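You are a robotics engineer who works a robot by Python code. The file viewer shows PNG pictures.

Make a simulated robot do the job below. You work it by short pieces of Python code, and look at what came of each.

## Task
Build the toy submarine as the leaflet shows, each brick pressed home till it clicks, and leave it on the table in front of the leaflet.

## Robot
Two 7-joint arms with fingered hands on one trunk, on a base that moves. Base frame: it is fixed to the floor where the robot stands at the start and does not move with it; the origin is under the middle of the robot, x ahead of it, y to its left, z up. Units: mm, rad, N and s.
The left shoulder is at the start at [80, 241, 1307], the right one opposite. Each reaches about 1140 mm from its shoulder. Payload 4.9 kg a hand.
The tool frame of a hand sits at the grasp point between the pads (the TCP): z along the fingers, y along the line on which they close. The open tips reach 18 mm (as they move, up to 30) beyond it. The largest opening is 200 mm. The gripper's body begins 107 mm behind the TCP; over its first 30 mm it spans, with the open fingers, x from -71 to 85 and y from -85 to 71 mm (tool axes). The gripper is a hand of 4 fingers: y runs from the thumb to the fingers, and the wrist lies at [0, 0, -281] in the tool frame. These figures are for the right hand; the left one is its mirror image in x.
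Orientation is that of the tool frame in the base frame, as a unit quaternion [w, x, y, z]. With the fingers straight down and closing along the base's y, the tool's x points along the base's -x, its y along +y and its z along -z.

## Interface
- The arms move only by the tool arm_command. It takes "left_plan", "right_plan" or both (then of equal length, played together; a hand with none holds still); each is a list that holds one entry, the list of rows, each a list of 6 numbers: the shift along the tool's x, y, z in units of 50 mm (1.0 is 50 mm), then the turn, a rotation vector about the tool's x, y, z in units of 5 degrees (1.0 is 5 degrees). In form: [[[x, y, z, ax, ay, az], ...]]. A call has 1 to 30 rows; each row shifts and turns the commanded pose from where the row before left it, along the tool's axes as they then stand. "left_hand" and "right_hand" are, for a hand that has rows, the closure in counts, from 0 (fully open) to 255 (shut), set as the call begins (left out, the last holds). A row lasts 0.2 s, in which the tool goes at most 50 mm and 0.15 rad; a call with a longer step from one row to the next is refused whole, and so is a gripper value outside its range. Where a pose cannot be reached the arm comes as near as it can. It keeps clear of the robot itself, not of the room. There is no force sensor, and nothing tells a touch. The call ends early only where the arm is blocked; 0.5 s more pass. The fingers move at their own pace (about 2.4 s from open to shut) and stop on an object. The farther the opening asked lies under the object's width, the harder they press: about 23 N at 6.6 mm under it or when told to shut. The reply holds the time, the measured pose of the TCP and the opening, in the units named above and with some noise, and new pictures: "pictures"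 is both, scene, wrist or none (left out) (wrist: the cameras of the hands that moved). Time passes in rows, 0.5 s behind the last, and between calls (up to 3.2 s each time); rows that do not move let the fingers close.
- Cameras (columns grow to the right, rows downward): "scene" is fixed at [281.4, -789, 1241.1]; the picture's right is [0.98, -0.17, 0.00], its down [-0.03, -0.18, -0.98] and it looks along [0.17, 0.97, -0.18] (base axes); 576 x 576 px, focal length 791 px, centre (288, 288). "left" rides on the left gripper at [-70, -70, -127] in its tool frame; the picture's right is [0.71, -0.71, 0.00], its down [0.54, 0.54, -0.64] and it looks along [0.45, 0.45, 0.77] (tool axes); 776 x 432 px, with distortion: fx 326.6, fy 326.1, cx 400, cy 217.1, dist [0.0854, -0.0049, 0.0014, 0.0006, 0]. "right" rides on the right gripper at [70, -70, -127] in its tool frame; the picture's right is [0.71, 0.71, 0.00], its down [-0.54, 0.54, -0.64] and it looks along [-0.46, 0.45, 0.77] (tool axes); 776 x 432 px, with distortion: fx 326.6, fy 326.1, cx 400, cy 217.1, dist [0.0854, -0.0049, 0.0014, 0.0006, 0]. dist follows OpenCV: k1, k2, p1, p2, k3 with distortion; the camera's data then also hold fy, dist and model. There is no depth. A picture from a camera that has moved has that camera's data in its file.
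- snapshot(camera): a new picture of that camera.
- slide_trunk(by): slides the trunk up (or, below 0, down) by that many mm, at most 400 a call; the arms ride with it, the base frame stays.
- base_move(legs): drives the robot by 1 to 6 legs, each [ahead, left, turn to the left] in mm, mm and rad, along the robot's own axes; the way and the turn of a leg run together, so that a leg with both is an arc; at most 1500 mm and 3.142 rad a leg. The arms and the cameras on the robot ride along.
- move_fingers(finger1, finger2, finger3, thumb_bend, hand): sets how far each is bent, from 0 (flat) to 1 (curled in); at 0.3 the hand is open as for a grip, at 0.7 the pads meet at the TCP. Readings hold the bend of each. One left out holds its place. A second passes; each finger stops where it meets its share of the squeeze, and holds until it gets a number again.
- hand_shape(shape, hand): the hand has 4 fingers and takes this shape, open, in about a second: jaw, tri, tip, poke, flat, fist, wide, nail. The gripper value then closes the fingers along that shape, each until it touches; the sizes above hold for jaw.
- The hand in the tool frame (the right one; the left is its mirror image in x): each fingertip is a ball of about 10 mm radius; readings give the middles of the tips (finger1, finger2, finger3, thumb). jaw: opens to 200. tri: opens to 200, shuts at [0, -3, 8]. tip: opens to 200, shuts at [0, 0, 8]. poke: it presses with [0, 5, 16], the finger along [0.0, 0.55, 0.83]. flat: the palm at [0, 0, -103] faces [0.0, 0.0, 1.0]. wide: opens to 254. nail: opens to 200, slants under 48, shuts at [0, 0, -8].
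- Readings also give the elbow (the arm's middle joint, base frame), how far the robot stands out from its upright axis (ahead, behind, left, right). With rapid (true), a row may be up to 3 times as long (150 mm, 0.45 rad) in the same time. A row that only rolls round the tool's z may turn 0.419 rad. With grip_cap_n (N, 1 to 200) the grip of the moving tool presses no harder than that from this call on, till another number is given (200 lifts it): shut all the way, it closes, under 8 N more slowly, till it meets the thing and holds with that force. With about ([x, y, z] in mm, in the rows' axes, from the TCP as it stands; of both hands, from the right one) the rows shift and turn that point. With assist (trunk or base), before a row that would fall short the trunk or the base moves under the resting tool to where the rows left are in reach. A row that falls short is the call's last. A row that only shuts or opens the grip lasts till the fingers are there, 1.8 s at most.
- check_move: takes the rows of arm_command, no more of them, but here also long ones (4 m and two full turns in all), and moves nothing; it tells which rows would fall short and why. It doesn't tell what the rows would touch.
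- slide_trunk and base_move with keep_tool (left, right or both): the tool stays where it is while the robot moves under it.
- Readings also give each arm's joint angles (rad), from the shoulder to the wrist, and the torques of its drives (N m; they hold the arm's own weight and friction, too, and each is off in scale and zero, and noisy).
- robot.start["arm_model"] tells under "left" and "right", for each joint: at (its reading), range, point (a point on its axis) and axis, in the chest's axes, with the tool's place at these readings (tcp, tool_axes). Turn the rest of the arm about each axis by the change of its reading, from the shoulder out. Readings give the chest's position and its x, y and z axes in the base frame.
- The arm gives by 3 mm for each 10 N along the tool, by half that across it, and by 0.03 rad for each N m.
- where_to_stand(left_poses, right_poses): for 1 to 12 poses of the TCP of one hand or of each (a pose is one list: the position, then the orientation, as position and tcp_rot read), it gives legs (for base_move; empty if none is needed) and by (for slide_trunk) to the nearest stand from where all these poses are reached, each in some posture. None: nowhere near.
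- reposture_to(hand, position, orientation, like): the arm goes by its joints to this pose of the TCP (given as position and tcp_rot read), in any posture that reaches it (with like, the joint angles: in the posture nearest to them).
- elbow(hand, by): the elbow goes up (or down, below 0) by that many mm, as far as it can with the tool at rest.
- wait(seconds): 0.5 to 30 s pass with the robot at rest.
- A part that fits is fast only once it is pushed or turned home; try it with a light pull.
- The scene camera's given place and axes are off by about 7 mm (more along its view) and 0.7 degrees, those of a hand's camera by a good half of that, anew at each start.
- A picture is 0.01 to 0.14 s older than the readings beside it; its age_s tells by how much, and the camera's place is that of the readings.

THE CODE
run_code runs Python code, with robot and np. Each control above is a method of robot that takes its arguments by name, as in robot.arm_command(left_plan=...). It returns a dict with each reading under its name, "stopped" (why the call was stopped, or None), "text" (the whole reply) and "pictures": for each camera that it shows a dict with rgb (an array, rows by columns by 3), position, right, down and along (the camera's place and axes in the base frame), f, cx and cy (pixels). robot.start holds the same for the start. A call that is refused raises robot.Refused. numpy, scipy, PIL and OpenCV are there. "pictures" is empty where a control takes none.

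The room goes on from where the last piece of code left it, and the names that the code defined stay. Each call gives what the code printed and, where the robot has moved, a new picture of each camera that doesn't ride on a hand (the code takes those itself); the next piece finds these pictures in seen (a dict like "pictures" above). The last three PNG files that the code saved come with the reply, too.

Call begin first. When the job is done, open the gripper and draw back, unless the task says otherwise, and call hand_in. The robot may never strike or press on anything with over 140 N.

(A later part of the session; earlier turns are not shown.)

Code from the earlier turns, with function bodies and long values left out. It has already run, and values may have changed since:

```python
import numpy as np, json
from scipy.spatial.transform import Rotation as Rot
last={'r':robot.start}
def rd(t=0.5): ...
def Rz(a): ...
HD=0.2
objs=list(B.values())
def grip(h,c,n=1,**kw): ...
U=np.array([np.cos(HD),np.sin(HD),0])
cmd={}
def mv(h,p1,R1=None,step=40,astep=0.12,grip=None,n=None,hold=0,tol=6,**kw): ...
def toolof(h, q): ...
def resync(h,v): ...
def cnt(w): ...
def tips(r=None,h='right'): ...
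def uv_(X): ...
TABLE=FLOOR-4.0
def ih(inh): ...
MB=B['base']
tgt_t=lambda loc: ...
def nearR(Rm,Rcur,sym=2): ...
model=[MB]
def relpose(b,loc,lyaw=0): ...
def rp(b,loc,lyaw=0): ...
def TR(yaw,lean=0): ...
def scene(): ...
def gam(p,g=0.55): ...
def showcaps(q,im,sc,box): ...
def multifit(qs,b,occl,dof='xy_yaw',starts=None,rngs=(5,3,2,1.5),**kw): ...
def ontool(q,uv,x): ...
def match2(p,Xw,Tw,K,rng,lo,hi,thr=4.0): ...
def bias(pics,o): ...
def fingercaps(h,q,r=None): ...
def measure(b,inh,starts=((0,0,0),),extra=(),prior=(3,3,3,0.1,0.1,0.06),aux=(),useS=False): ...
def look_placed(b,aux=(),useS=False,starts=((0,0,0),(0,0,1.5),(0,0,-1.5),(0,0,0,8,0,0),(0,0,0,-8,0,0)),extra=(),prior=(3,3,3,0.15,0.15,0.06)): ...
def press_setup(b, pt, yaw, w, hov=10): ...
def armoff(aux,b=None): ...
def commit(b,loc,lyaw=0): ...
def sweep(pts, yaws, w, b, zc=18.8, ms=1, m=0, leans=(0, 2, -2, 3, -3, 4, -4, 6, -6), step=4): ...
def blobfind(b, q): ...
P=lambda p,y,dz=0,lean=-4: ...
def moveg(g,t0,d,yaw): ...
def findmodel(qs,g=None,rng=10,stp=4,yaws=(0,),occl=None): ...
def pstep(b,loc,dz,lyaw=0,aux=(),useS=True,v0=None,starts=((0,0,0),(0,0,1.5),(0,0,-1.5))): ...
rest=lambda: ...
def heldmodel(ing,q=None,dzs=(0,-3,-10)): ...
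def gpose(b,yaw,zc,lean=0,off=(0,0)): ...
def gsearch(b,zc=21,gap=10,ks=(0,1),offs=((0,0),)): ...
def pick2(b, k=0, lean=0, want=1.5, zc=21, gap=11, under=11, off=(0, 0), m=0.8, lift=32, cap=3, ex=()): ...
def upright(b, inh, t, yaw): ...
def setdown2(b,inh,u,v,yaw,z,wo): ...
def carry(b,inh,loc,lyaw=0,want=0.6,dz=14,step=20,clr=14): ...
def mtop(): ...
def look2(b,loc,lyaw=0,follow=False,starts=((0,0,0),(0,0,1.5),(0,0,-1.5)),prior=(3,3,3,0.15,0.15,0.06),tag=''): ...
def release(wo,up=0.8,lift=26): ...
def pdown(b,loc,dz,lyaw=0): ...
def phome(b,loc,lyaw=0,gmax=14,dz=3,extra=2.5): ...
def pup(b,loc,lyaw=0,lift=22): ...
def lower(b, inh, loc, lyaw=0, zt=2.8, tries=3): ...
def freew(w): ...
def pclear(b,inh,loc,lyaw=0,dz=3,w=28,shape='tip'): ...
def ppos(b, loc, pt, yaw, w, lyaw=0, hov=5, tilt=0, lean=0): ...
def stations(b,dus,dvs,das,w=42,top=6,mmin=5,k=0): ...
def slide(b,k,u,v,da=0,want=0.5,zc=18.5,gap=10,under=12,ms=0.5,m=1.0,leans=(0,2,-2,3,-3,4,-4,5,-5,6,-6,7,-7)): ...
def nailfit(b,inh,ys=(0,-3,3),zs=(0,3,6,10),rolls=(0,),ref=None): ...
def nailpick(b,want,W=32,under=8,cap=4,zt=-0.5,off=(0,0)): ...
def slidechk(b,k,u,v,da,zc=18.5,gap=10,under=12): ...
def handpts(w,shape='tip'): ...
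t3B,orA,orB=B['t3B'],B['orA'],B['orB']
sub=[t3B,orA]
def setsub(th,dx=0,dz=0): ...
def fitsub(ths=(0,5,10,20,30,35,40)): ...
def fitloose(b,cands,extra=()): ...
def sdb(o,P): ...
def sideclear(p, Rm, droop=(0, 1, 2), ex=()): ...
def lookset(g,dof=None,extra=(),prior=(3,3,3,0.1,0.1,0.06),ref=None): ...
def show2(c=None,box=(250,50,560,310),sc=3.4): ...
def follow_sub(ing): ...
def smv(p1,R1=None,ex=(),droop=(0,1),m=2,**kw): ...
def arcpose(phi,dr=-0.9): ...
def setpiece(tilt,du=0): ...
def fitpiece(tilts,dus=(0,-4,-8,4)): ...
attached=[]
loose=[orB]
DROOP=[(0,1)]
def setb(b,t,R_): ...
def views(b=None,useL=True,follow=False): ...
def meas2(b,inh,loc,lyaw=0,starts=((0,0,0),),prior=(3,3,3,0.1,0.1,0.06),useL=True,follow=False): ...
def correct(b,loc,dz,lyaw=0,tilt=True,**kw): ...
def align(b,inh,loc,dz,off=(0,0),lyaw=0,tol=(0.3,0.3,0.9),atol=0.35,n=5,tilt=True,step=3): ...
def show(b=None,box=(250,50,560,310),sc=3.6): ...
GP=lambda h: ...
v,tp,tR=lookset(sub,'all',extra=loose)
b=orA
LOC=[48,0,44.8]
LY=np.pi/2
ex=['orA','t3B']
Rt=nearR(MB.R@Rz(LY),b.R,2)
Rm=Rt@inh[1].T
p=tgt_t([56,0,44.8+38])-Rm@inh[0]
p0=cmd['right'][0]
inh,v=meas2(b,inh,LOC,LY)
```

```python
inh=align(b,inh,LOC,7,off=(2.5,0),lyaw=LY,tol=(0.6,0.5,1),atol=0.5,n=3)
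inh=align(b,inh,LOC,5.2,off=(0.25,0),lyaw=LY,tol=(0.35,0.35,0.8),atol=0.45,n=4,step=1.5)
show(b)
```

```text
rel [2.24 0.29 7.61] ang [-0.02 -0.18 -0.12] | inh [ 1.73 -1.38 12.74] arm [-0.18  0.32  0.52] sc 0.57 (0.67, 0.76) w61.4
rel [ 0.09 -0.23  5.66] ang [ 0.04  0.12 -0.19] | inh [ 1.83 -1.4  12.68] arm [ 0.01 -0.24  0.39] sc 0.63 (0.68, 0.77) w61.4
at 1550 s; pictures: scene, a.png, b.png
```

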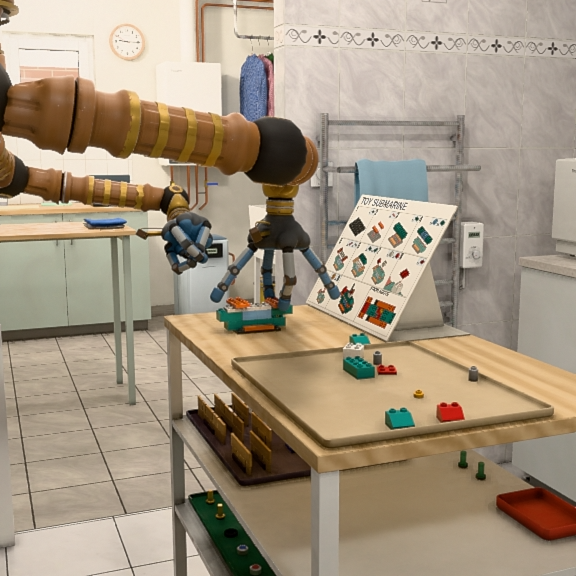

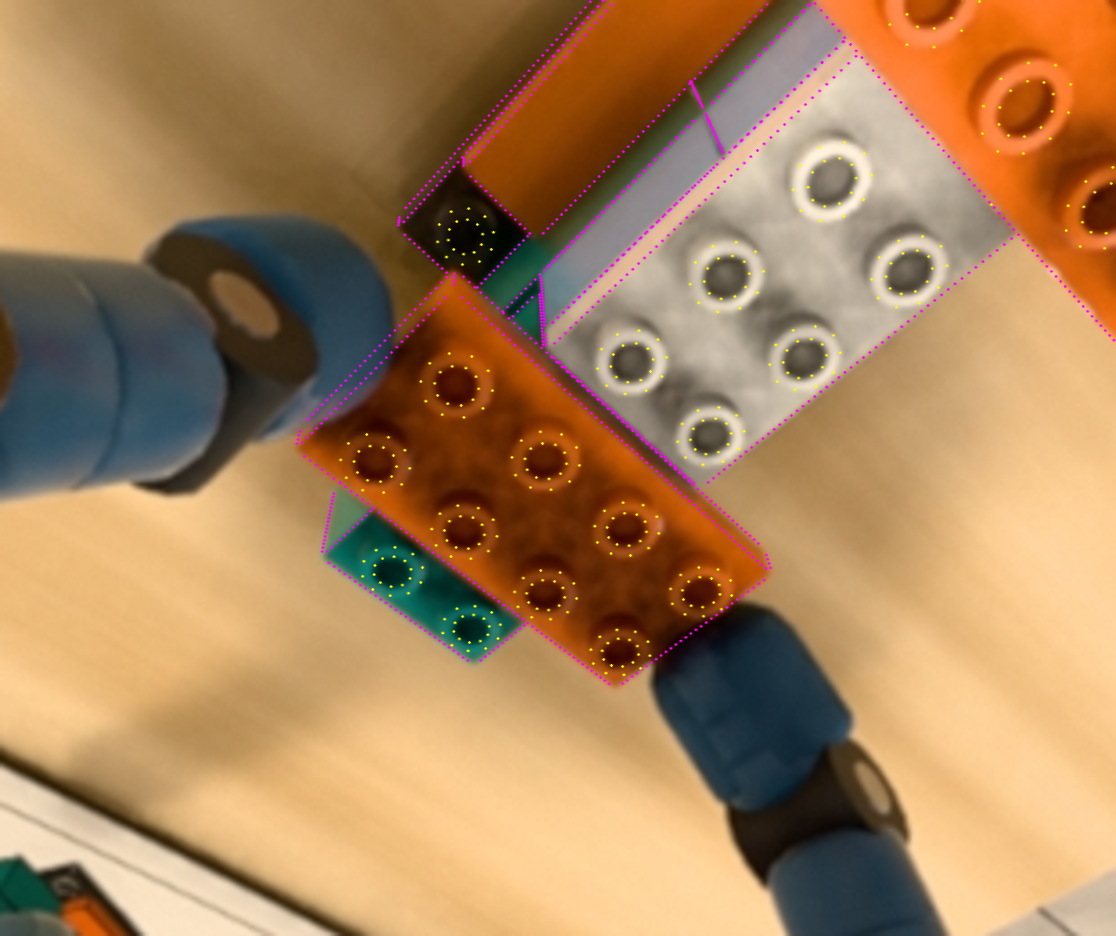

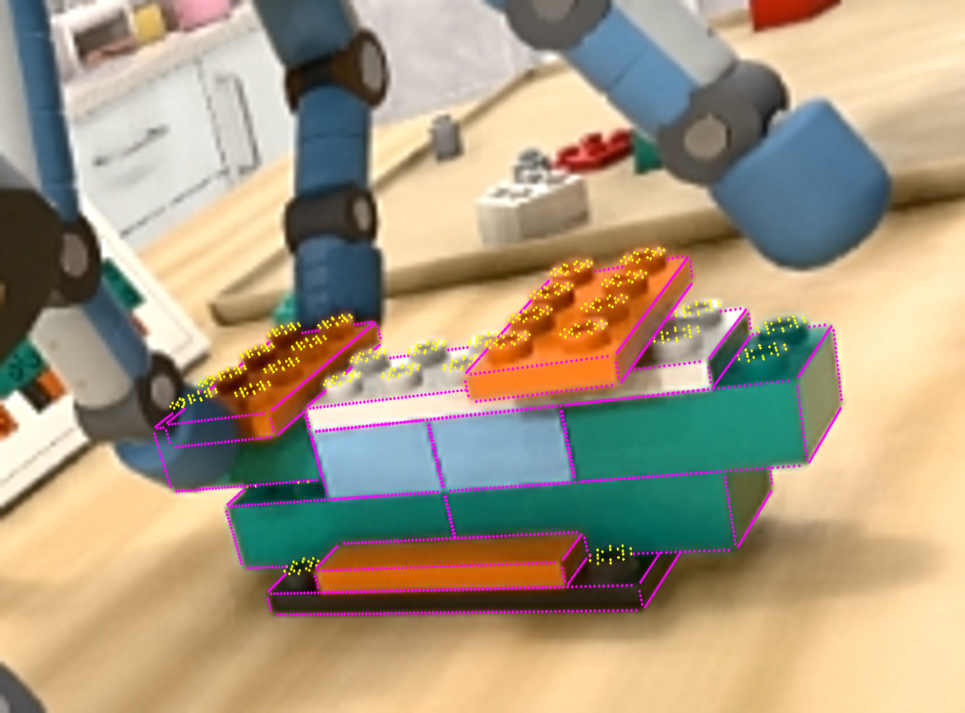

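```python
inh,ok=lower(b,inh,LOC,LY);print(ok);show(b)
```

```text
rel [ 0.05 -0.21  3.65] ang [ 0.26  0.01 -0.13] | inh [ 1.69 -1.39 11.84] arm [-0.06 -0.25  0.01] sc 0.61 (0.67, 0.77) w61.8
True
at 1551 s; pictures: scene, a.png, b.png
```

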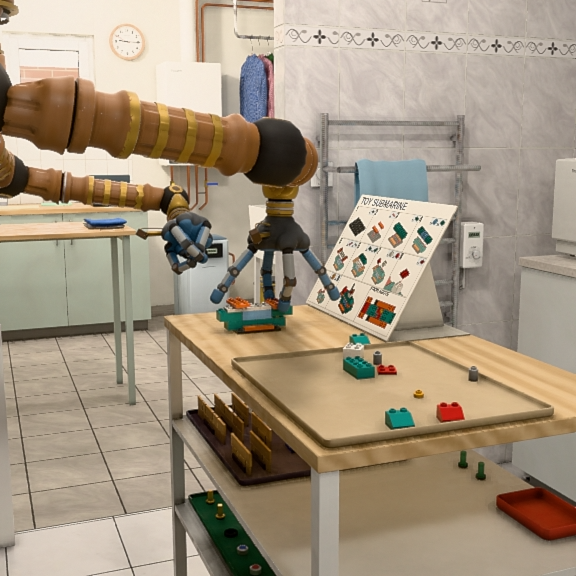

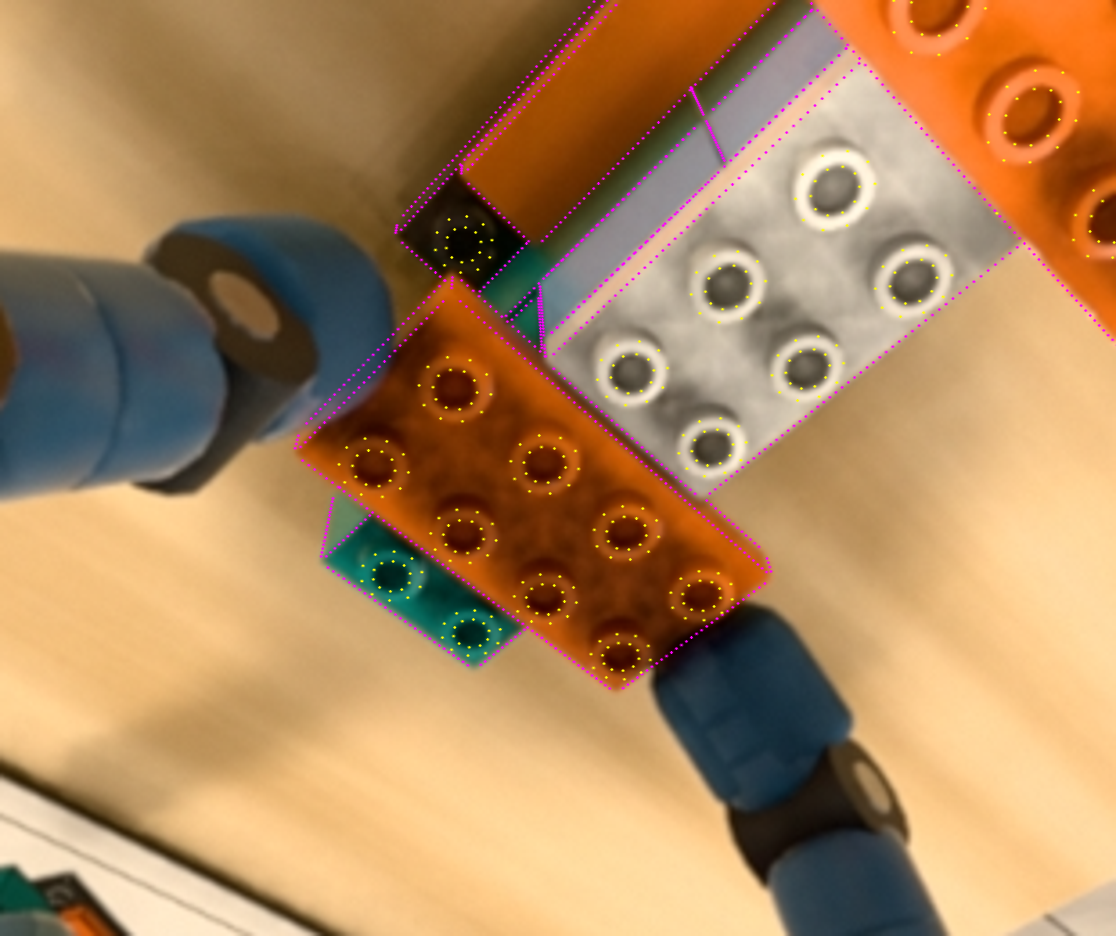

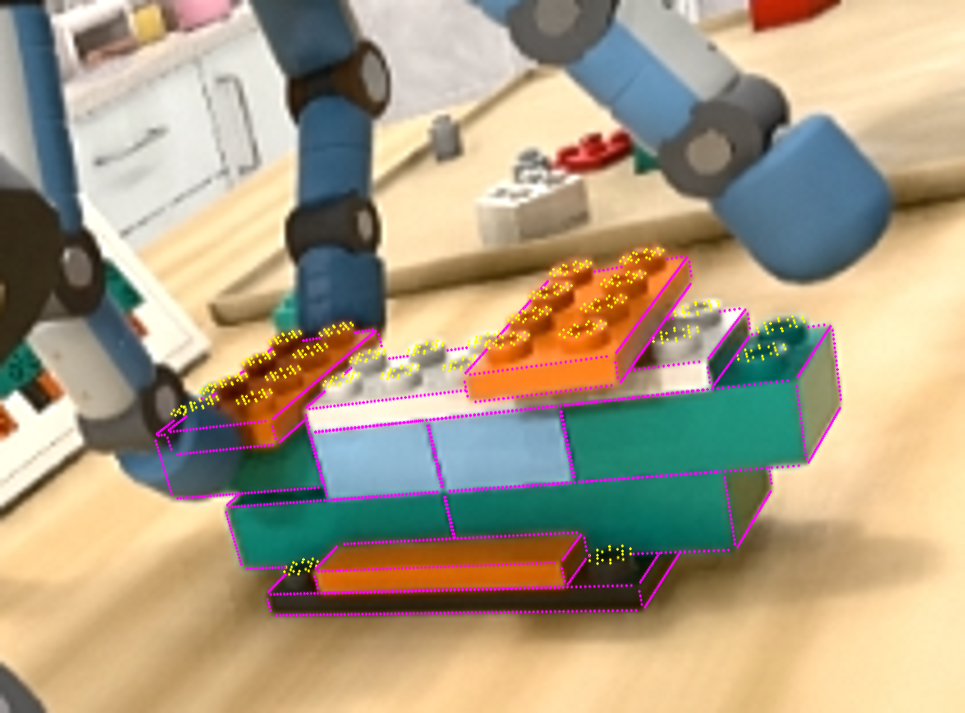

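```python
release(74)
look2(b,LOC,LY,tag='rel')
for yaw in (HD,HD+0.3,HD+0.45):
    for lean in (0,3):
        Rm=TR(yaw,lean);p=tgt_t([46,0,51.2+3.5])+[0,0,9.3]-Rm@[0,0,8];print(round(yaw,2),lean,sideclear(p,Rm,ex=ex))
show(b)
```

```text
rel tcp 87.3 give [0.02 0.85 0.33] rel [0.31 0.03 3.51] ang [-0.43 -0.05 -0.09] sc 0.59 (0.68, 0.76) 1556.1 w73.2 | 46.0,8.0  -47.1,8.3 
0.2 0 [[(30.8, 't3A'), (36.2, 'w6')], [(15.4, 't3A'), (18.4, 'w6')], [(1.4, 'w6'), (6.1, 't3A')]]
0.2 3 [[(37.1, 't3A'), (40.5, 'w6')], [(22.0, 't3A'), (22.8, 'w6')], [(6.8, 'w6'), (9.2, 'orB')]]
0.5 0 [[(37.8, 't3A'), (38.8, 'orB')], [(22.7, 'orB'), (24.4, 'w6')], [(5.7, 'orB'), (12.0, 'w6')]]
0.5 3 [[(41.8, 'orB'), (43.2, 't3A')], [(24.5, 'orB'), (28.1, 'w6')], [(6.5, 'orB'), (15.3, 'w6')]]
0.65 0 [[(42.5, 'orB'), (50.8, 'w6')], [(28.0, 'orB'), (37.3, 'w6')], [(13.9, 'orB'), (27.0, 'w6')]]
0.65 3 [[(45.7, 'orB'), (54.1, 'w6')], [(29.5, 'orB'), (40.1, 'w6')], [(14.4, 'orB'), (29.0, 'w6')]]
at 1556 s; pictures: scene, a.png, b.png
```

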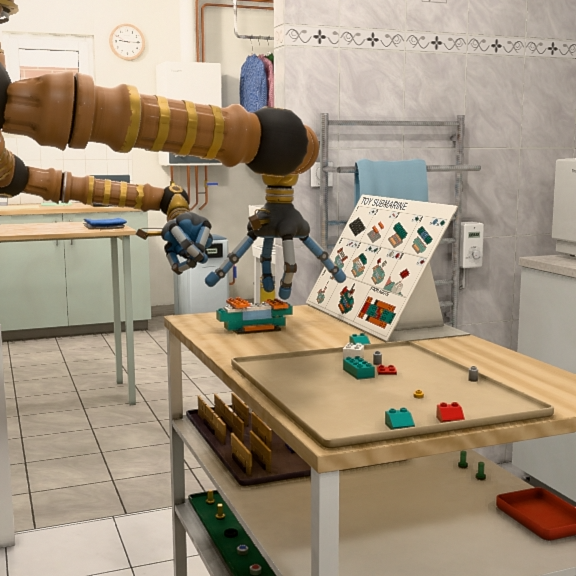

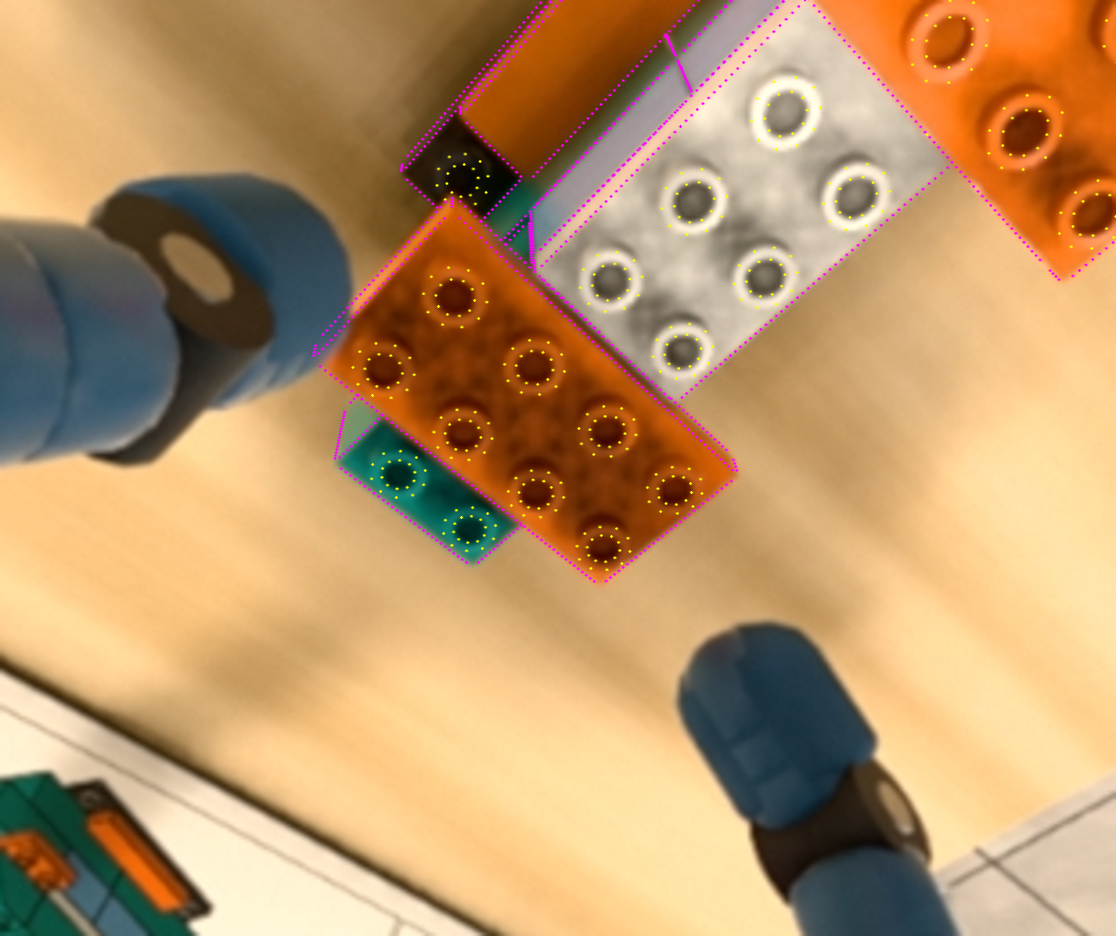

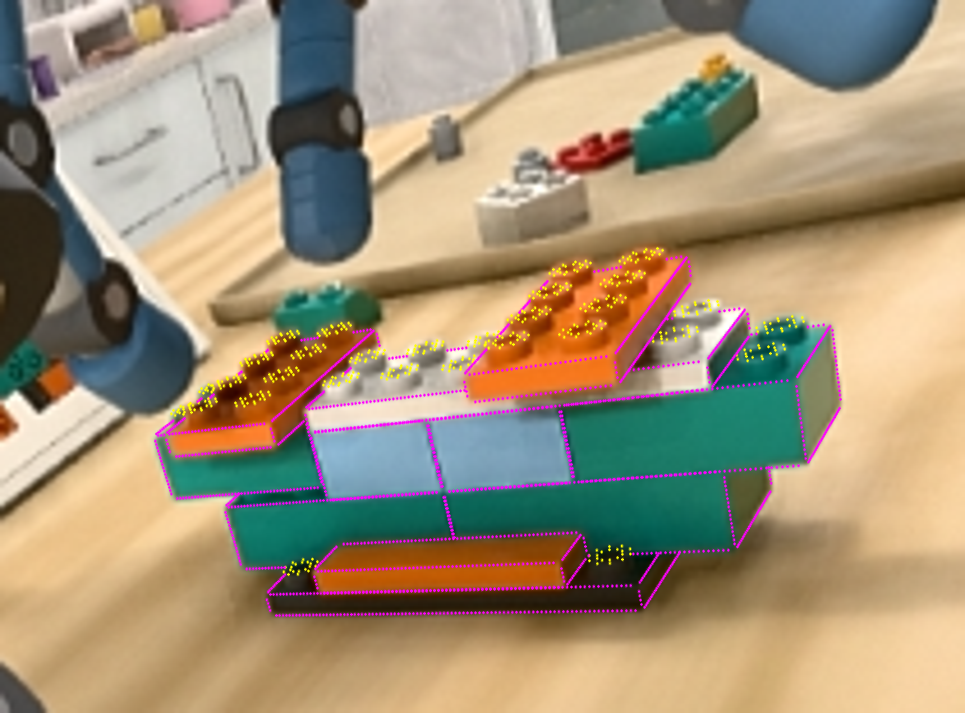

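```python
def look2(b,loc,lyaw=0,follow=False,starts=((0,0,0),(0,0,1.5),(0,0,-1.5)),prior=(3,3,3,0.15,0.15,0.06),tag=''):
    rel=(MB.R.T@(b.t-MB.t),MB.R.T@b.R)
    qs,oc,tp,tR,v=views(b,True,follow);setb(b,MB.t+MB.R@rel[0],MB.R@rel[1]);t0,R0=b.t.copy(),b.R.copy()
    f=multifit(qs,b,oc,'all',starts=list(starts),prior=prior,rngs=(4,2.5,1.5,1.5));last['qs']=qs
    t1,R1=b.t.copy(),b.R.copy();b.t,b.R=t0,R0;setb(b,t1,R1)
    print(tag,'tcp %.1f give %s'%(tp[2]-MB.t[2],MB.R.T@v[:3]),rp(b,loc,lyaw),'sc %.2f'%f['score'],last['ms'],tips().split('| side')[0]);return v
def ppos(b,loc,pt,yaw,w,lyaw=0,hov=5,tilt=0,lean=0):
    # pt: the point (model axes) under the middle of the two tips, at the height where their undersides touch
    Rm=TR(yaw,lean)@Rot.from_euler('x',tilt,degrees=True).as_matrix();GP=lambda h:tgt_t(pt)+[0,0,9.3+h]-Rm@[0,0,8]
    c=sideclear(GP(-4),Rm);print('side',c)
    if min(x[0][0] for x in c)<3: raise RuntimeError('side finger')
    p0,R0=cmd['right'];zs=max(p0[2],GP(14)[2],mtop()+26)
    if zs>p0[2]+1: mv('right',[p0[0],p0[1],zs],step=10)
    smv([GP(0)[0],GP(0)[1],zs],Rm,step=20,droop=(0,1,2))
    if last['r']['right_shape']!='tip': last['r']=robot.hand_shape(shape='tip',hand='right')
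    freew(w);smv(GP(hov+4),step=8,droop=(0,1,2));v=look2(b,loc,lyaw,follow=True,tag='over');resync('right',v)
    mv('right',GP(hov),Rm,step=3);v=look2(b,loc,lyaw,tag='near');resync('right',v*[1,1,1,0,0,0]);mv('right',GP(1),Rm,step=2)
mv('right',cmd['right'][0]+[0,0,10],step=10)
ppos(b,LOC,[46,0,44.8+3.5+6.4+3.5],0.65,0,lyaw=LY)
print(phome(b,LOC,LY,gmax=10));show(b)
```

```text
side [[(42.1, 'orB'), (50.6, 'w6')], [(27.9, 'orB'), (37.1, 'w6')], [(13.9, 'orB'), (26.9, 'w6')]]
follow 0.62 [ 1.44 -1.    0.  ]
over tcp 84.0 give [ 0.29 -0.79 -0.54] rel [ 0.25 -0.    3.57] ang [-0.5  -0.19  0.06] sc 0.54 (0.67, 0.75) 1564.0 w0.0 | 6.5,8.6  -7.1,7.8 
near tcp 80.8 give [ 0.63 -0.24  0.33] rel [0.19 0.06 3.57] ang [-0.42  0.04  0.22] sc 0.54 (0.66, 0.76) 1569.2 w0.0 | 6.5,8.6  -7.1,7.8 
press tcp 76.0 give [0.25 0.07 2.54] rel [0.22 0.32 3.08] ang [-0.74 -0.07  0.28] sc 0.51 (0.67, 0.76) 1575.4 w0.0 | 6.5,8.6  -7.1,7.8 
press tcp 74.1 give [ 0.88 -0.05  3.63] rel [0.56 0.27 1.59] ang [-0.27  1.46  0.38] sc 0.52 (0.65, 0.74) 1576.3 w0.0 | 6.5,8.6  -7.1,7.8 
press tcp 72.5 give [ 0.83 -0.19  4.99] rel [ 0.33 -0.02  0.32] ang [0.15 1.54 0.54] sc 0.54 (0.68, 0.74) 1577.2 w0.0 | 6.5,8.6  -7.1,7.8 
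press tcp 72.2 give [ 0.01 -0.31  7.17] rel [ 0.06  0.05 -0.24] ang [0.17 0.17 0.43] sc 0.56 (0.66, 0.72) 1578.1 w0.0 | 6.5,8.6  -7.1,7.8 
True
at 1578 s; pictures: scene, a.png, b.png
```

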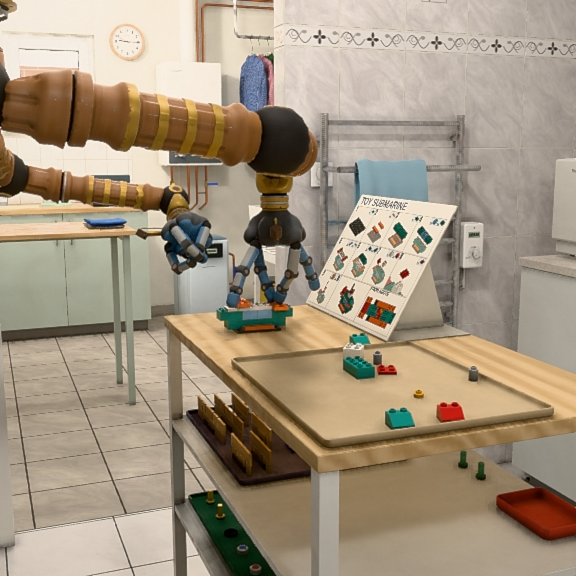

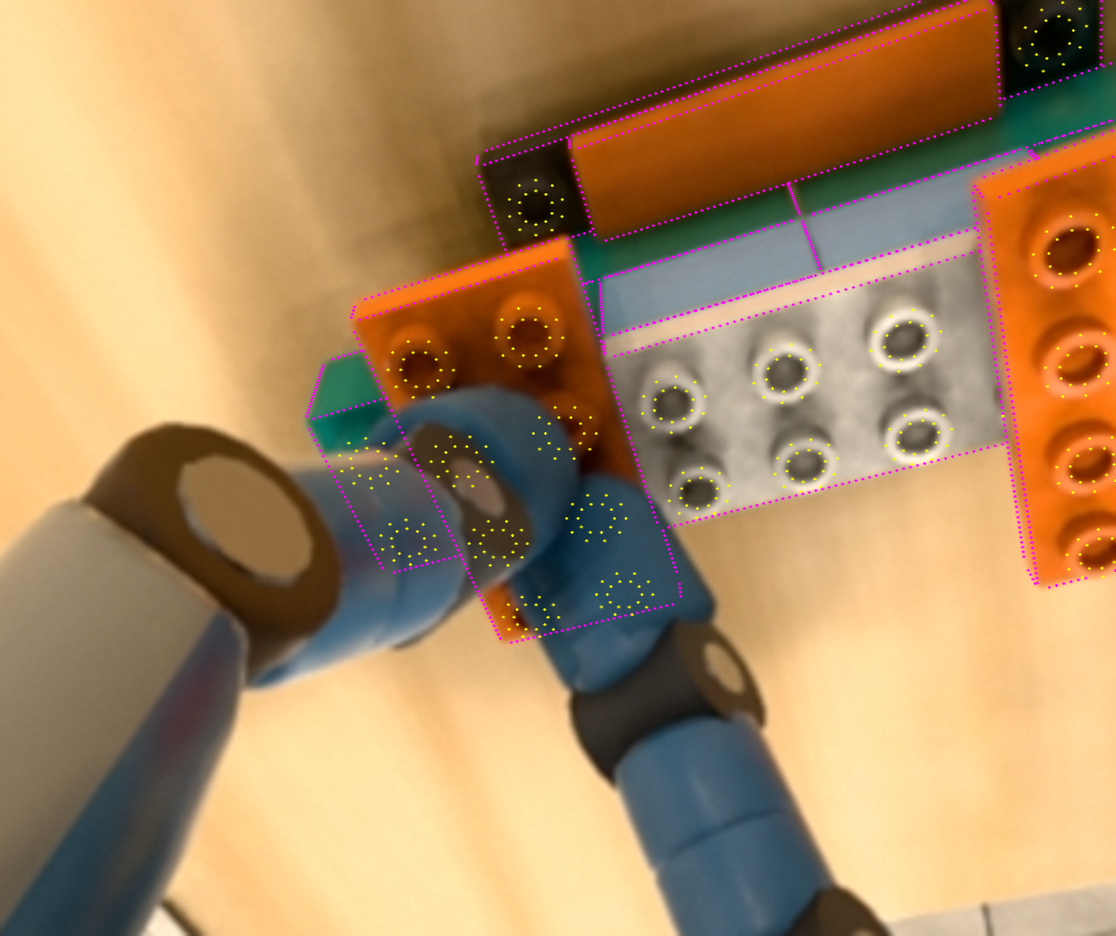

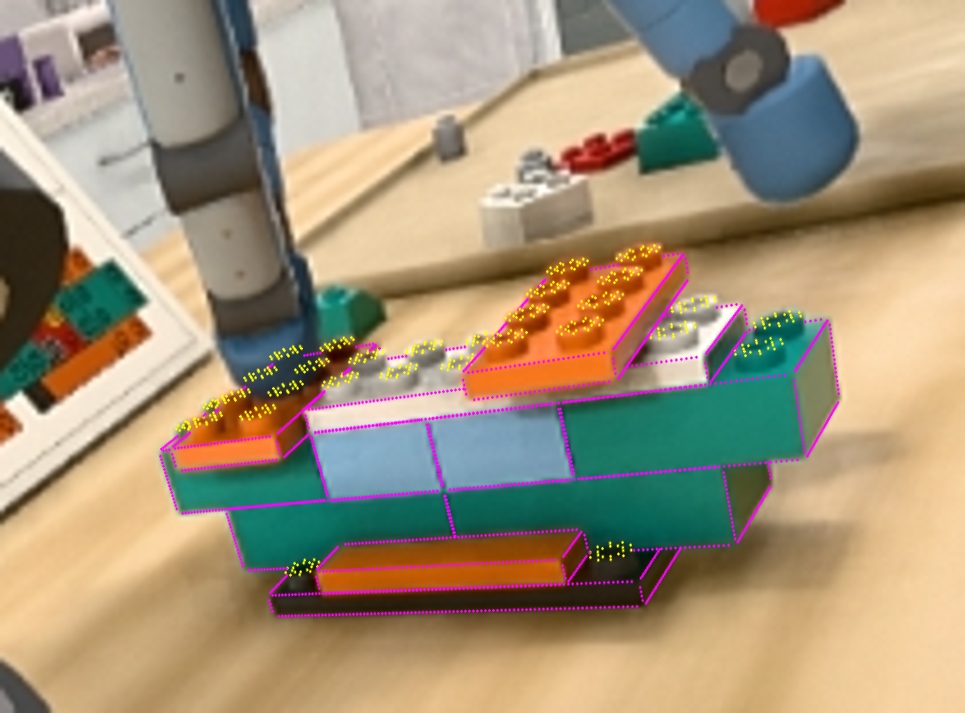

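```python
pup(b,LOC,LY)
attached[:]=[];commit(t3B,[56,0,25.6]);commit(orA,LOC,LY);print([o.name for o in model],uv_(MB.t),np.degrees(MB.yaw-HD))
d,a=relpose(orB,[-32,0,51.2],LY);v=fitloose(orB,[(np.array([-32,0,51.2])+d,(0,0,90+a[2]))]);print(rp(orB,[-32,0,51.2],LY),v);show(orB,box=(250,0,620,310),sc=3)
```

```text
follow 0.69 [-0.27  0.49  0.  ]
free tcp 96.5 give [-0.23  0.79 -0.65] rel [ 0.23 -0.29  0.2 ] ang [-0.33 -0.76 -0.29] sc 0.62 (0.69, 0.74) 1581.0 w0.0 | 6.5,8.6  -7.2,7.9 
['base', 'tiB', 'tiA', 't4B', 't4A', 'blB', 'blA', 't3A', 'w6', 't3B', 'orA'] [150.69 688.53] -0.2639528399880805
scores 0.69 0.72 1.25
rel [-3.09  3.54  4.15] ang [ 0.05 -0.44  2.73] [-0.6   0.79 -0.69  0.07 -0.15  0.1 ]
at 1586 s; pictures: scene, a.png, b.png
```

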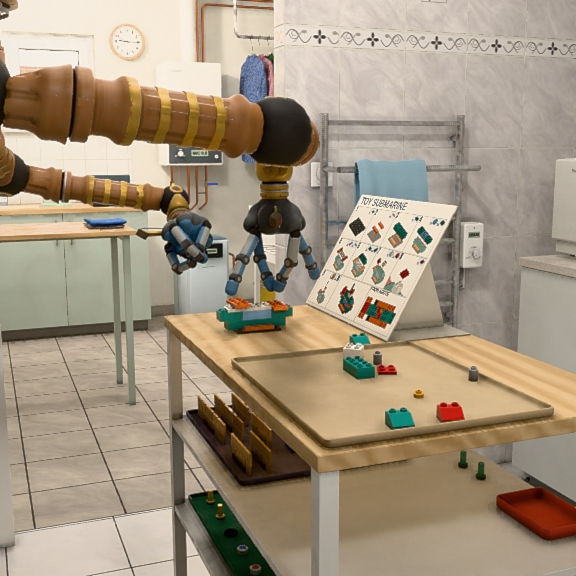

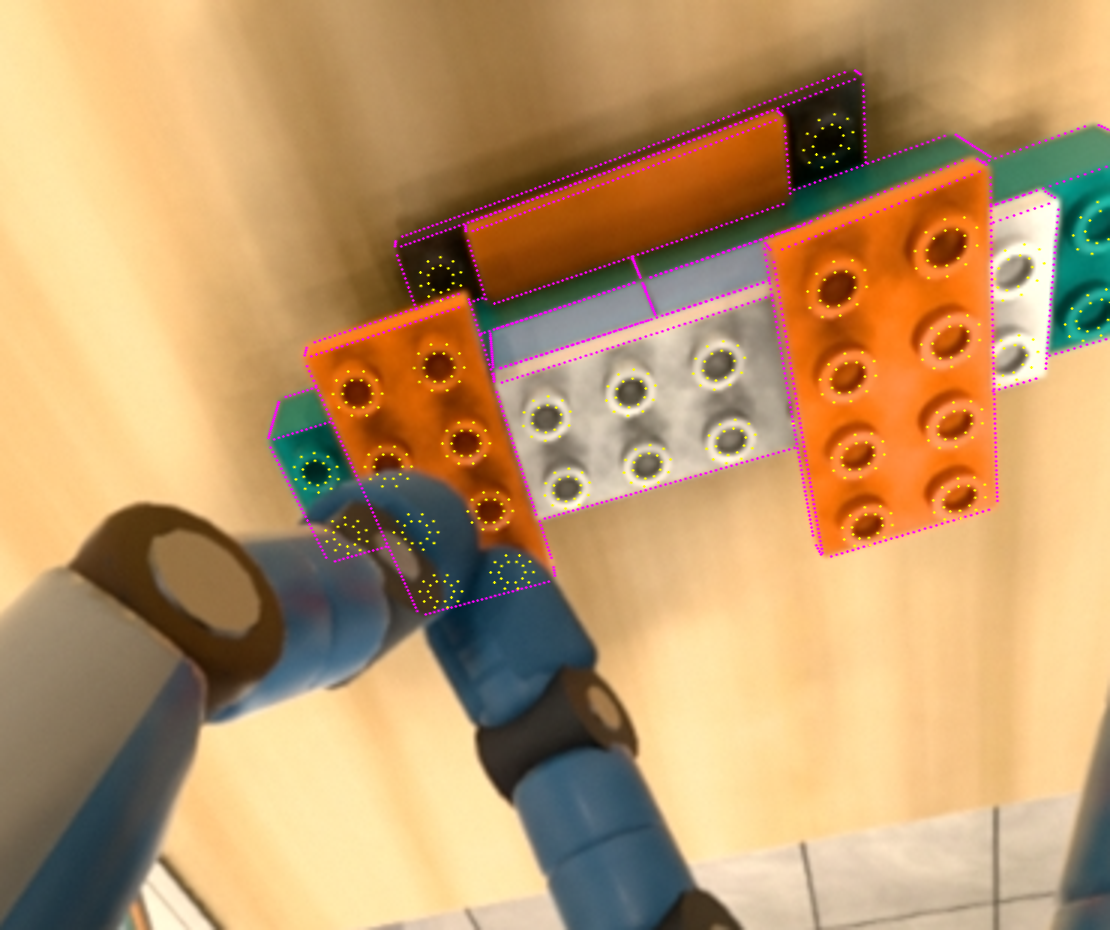

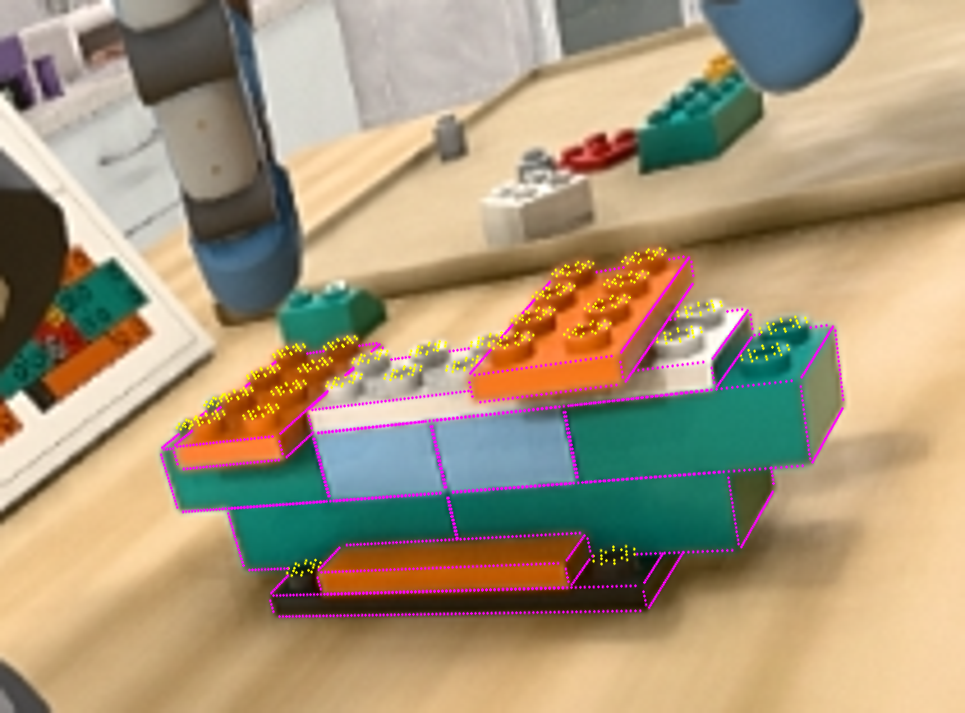

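```python
b=orB;LOC=[-80,0,44.8];LY=np.pi/2;loose[:]=[]
def GPB(h=0,lean=-9):
    Rp=nearR(b.R@Rz(np.pi/2),MB.R,2);yaw=np.arctan2(Rp[1,0],Rp[0,0]);Rm=TR(yaw,lean)
    return b.t+Rp@[7,0,3.6]+[0,0,h]-Rm@[0,0,8],Rm
p,Rm=GPB(35);print(np.round(Rm,2),sideclear(*GPB(0),ex=['orB']))
s=GPB(0)[0]+Rm@[-116,0,6.5];print('side tip in model axes',MB.R.T@(s-MB.t),MB.R.T@(GPB(0)[0]+Rm@[116,0,6.5]-MB.t))
mv('right',cmd['right'][0]+[0,0,14],step=10);freew(76)
smv(p,Rm,step=15,droop=(0,1,2))
v=look2(b,[-32,0,51.2],LY,follow=True);resync('right',v)
smv(*GPB(14),step=8);v=look2(b,[-32,0,51.2],LY);resync('right',v);show(b)
```

```text
[[-0.96 -0.24  0.15]
 [-0.24  0.97  0.04]
 [-0.16  0.   -0.99]] [[(46.4, 'table'), (52.4, 't3B')], [(35.1, 't3B'), (37.7, 'table')], [(19.9, 't3B'), (21.7, 'orA')]]
side tip in model axes [86.08  9.32 78.64] [-142.8    -1.61   42.34]
follow 0.47 [ 0.69 -0.54  0.  ]
 tcp 102.0 give [1.39 0.09 0.13] rel [-3.12  3.55  4.16] ang [-0.13 -0.33  2.76] sc 0.59 (0.5, 0.71) 1595.5 w75.9 | 46.9,7.6  -47.3,7.4 
 tcp 81.0 give [-0.02 -0.54  0.06] rel [-2.98  3.59  4.08] ang [-0.28 -0.12  2.56] sc 0.60 (0.55, 0.73) 1596.6 w75.9 | 46.9,7.6  -47.3,7.4
at 1597 s; pictures: scene, a.png, b.png
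```

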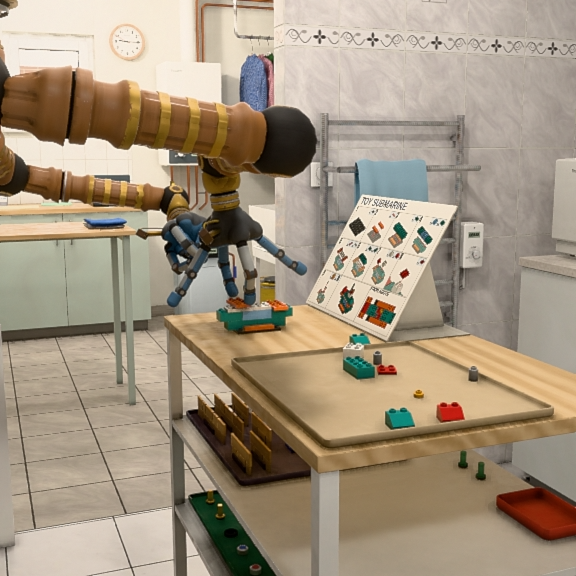

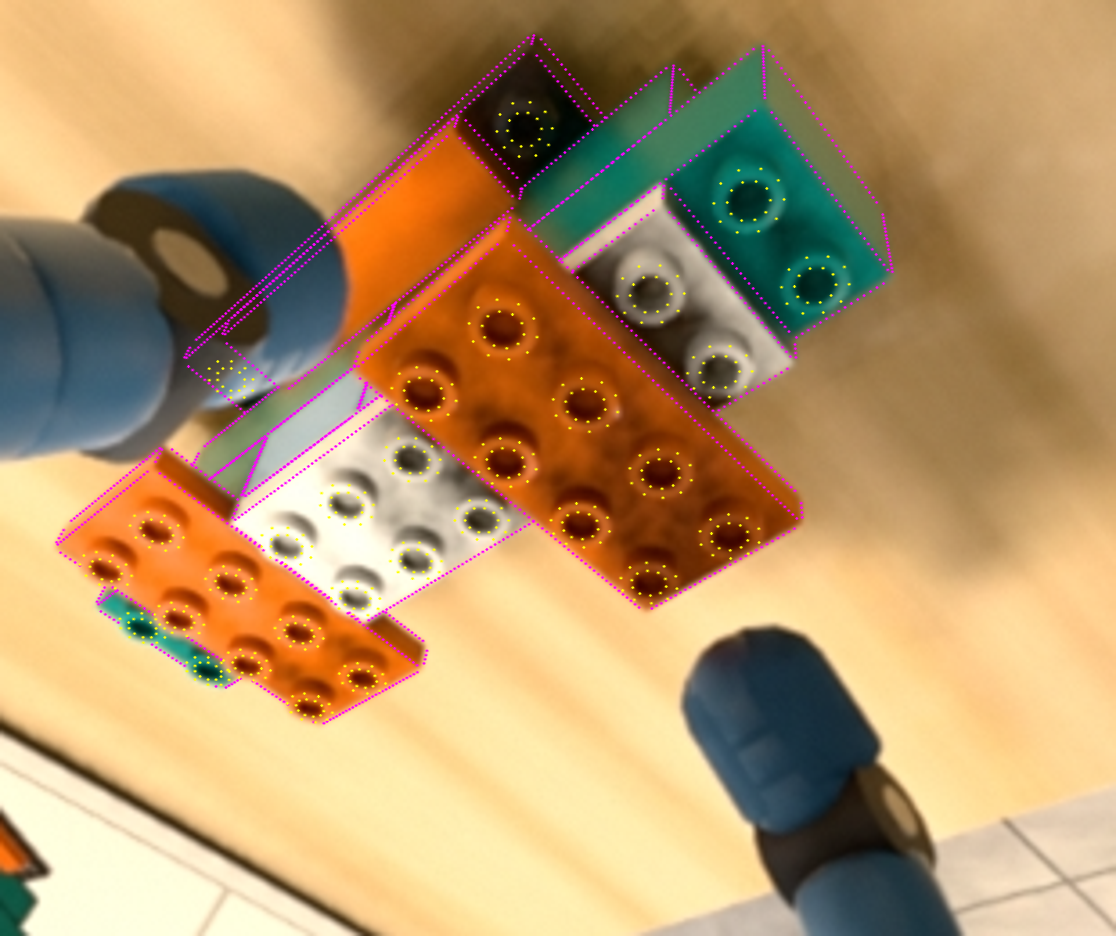

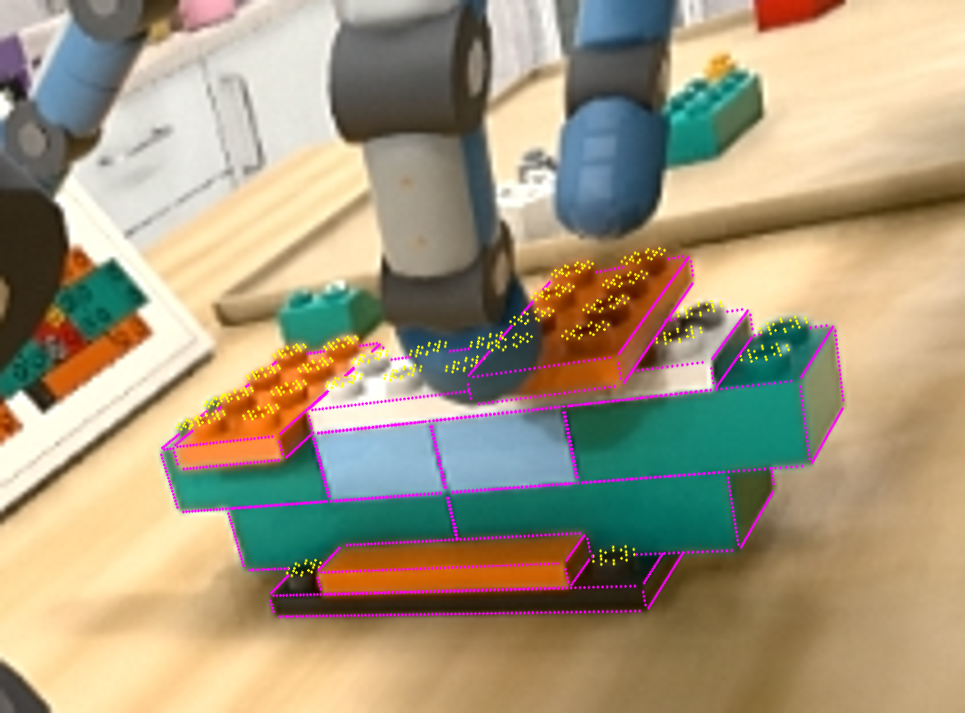

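```python
p,Rm=GPB(0);off=Rm@[0,1.0,0]
smv(GPB(5)[0]+off,Rm,step=4);v=look2(b,[-32,0,51.2],LY);resync('right',v*[1,1,1,0,0,0])
smv(GPB(0)[0]+off,Rm,step=2.5);v=look2(b,[-32,0,51.2],LY)
grip('right',cnt(52),2,grip_cap_n=3);print(tips());rd();print(tips())
v=look2(b,[-32,0,51.2],LY);tp,tR=toolof('right',last['qs'][0]);inh=(tR.T@(b.t-tp),tR.T@b.R)
print('ball mid in plate/model axes',MB.R.T@(tp+tR@[0,0,8]-b.t))
smv(cmd['right'][0]+[0,0,6],step=3,ex=['orB'])
inh,v=meas2(b,inh,LOC,LY);tp,tR=toolof('right',last['qs'][0]);print('ball mid',MB.R.T@(tp+tR@[0,0,8]-b.t));show(b)
```

```text
tcp 72.1 give [-0.22  0.56  0.27] rel [-2.99  3.55  4.09] ang [-0.24 -0.02  2.55] sc 0.56 (0.56, 0.72) 1597.7 w75.9 | 46.9,7.6  -47.3,7.4 
 tcp 66.6 give [-0.06 -0.58 -0.21] rel [-3.01  3.52  4.1 ] ang [-0.26  0.14  2.59] sc 0.58 (0.57, 0.72) 1598.8 w75.9 | 46.9,7.6  -47.3,7.4 
1600.3 w62.0 | 41.7,8.3  -39.3,8.3 | side 138,-6 -138,-6
1600.8 w62.0 | 41.7,8.3  -39.3,8.3 | side 133,-2 -136,-6
 tcp 66.6 give [-0.1  -0.55 -0.16] rel [-3.03  3.36  4.1 ] ang [-0.33 -0.21  2.42] sc 0.55 (0.54, 0.72) 1600.8 w62.0 | 41.7,8.3  -39.3,8.3 
ball mid in plate/model axes [6.84 0.97 3.43]
rel [45.41  3.1  16.77] ang [-0.23 -1.7   2.48] | inh [ 7.2  -0.71 10.55] arm [ 0.36 -0.75  0.29] sc 0.59 (0.54, 0.72) w62.0
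ball mid [6.7  0.99 3.61]
at 1602 s; pictures: scene, a.png, b.png
```

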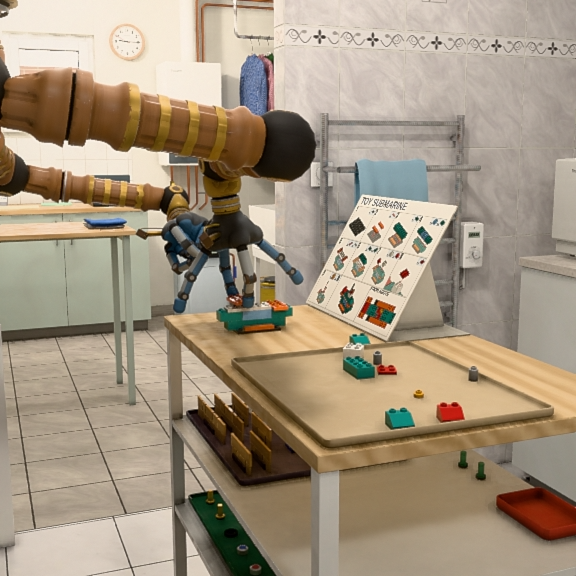

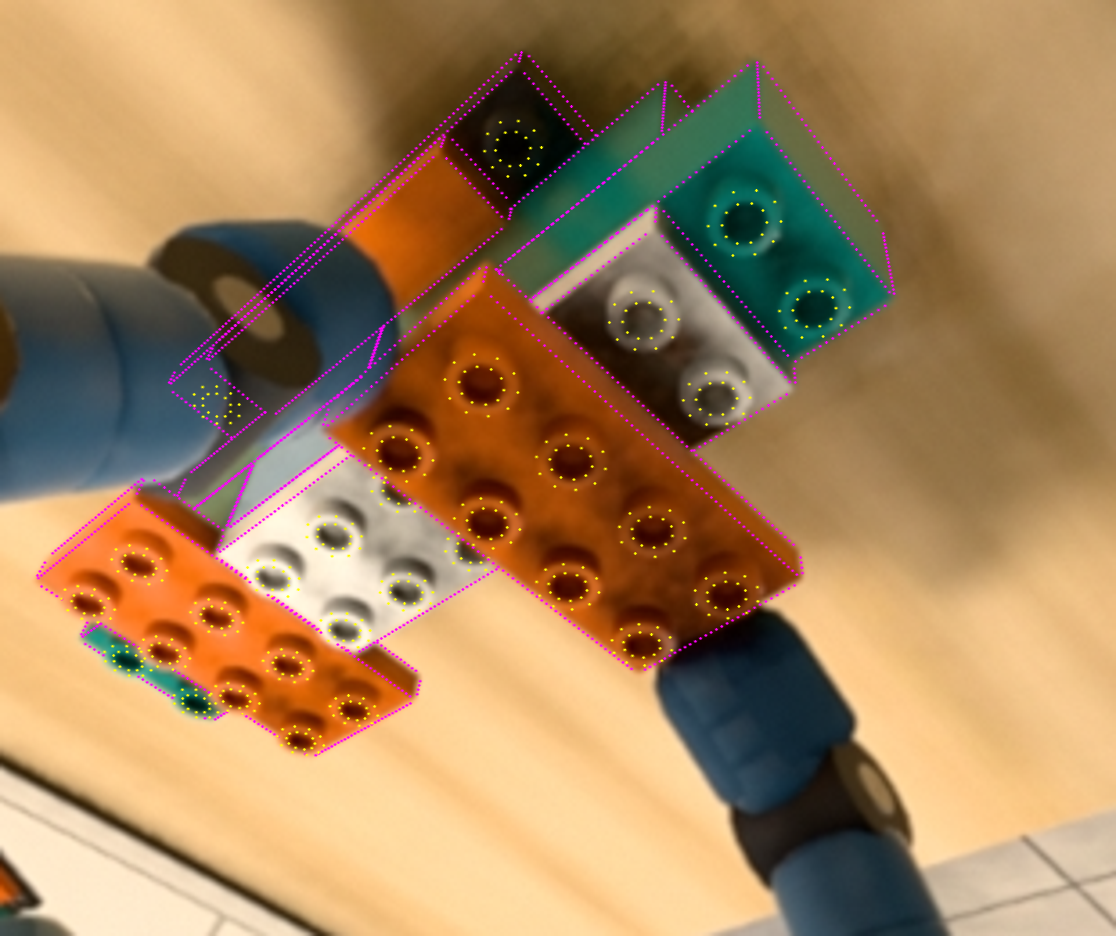

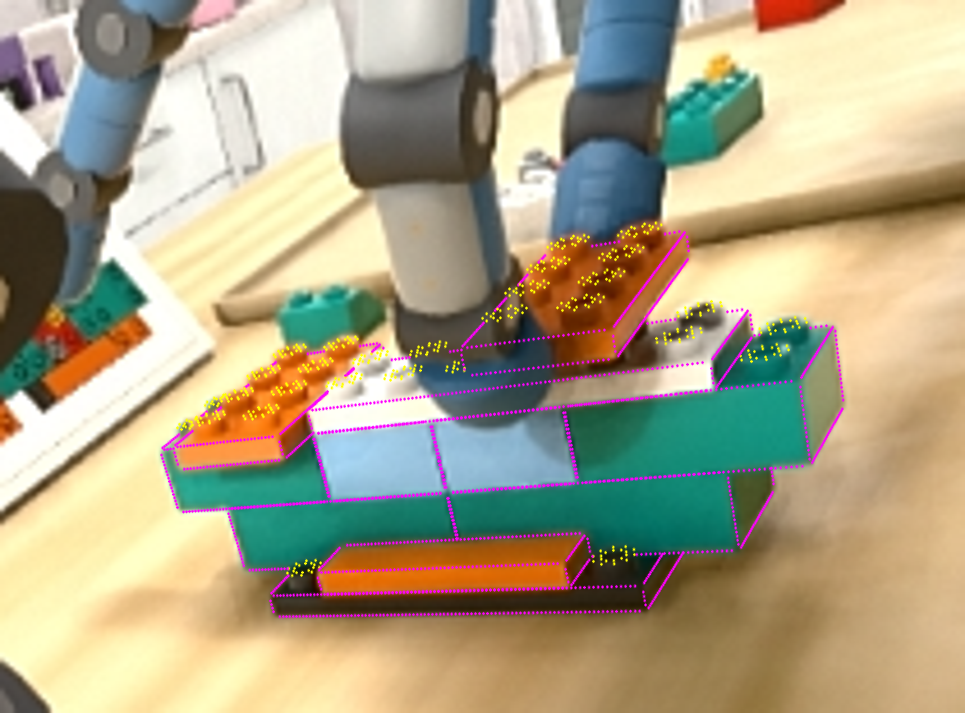

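```python
grip('right',cnt(52),2,grip_cap_n=6);print(tips());rd();inh,v=meas2(b,inh,LOC,LY)
grip('right',cnt(52),2,grip_cap_n=9);print(tips());rd();print(tips());inh,v=meas2(b,inh,LOC,LY);resync('right',v)
tp,tR=toolof('right',last['qs'][0]);print('ball mid',MB.R.T@(tp+tR@[0,0,8]-b.t))
Rt=nearR(MB.R@Rz(LY),b.R,2);Rm=Rt@inh[1].T;p=tgt_t(LOC)-Rm@inh[0];print(sideclear(p,Rm,ex=['orB']),MB.R.T@(p+Rm@[-116,0,6.5]-MB.t))
show(b)
```

```text
1602.6 w62.2 | 39.8,7.4  -39.3,8.3 | side 119,5 -119,5
rel [45.23  2.76 17.09] ang [-0.06 -1.75  2.5 ] | inh [ 7.23 -1.06 10.16] arm [ 0.25 -0.77  0.22] sc 0.59 (0.55, 0.72) w62.2
1604.0 w61.3 | 39.2,7.0  -39.3,8.3 | side 115,6 -117,7
1604.5 w61.3 | 39.2,7.0  -39.3,8.3 | side 115,6 -117,7
rel [45.26  2.92 17.04] ang [ 0.52 -1.77  2.59] | inh [ 7.22 -0.9  10.21] arm [ 0.27 -0.76  0.22] sc 0.57 (0.57, 0.71) w61.3
ball mid [6.77 1.17 3.27]
[[(20.8, 'orA'), (26.7, 't3B')], [(7.7, 'orA'), (14.1, 't3B')], [(-2.6, 'orA'), (2.2, 'w6')]] [41.91  0.66 63.14]
at 1605 s; pictures: scene, a.png, b.png
```

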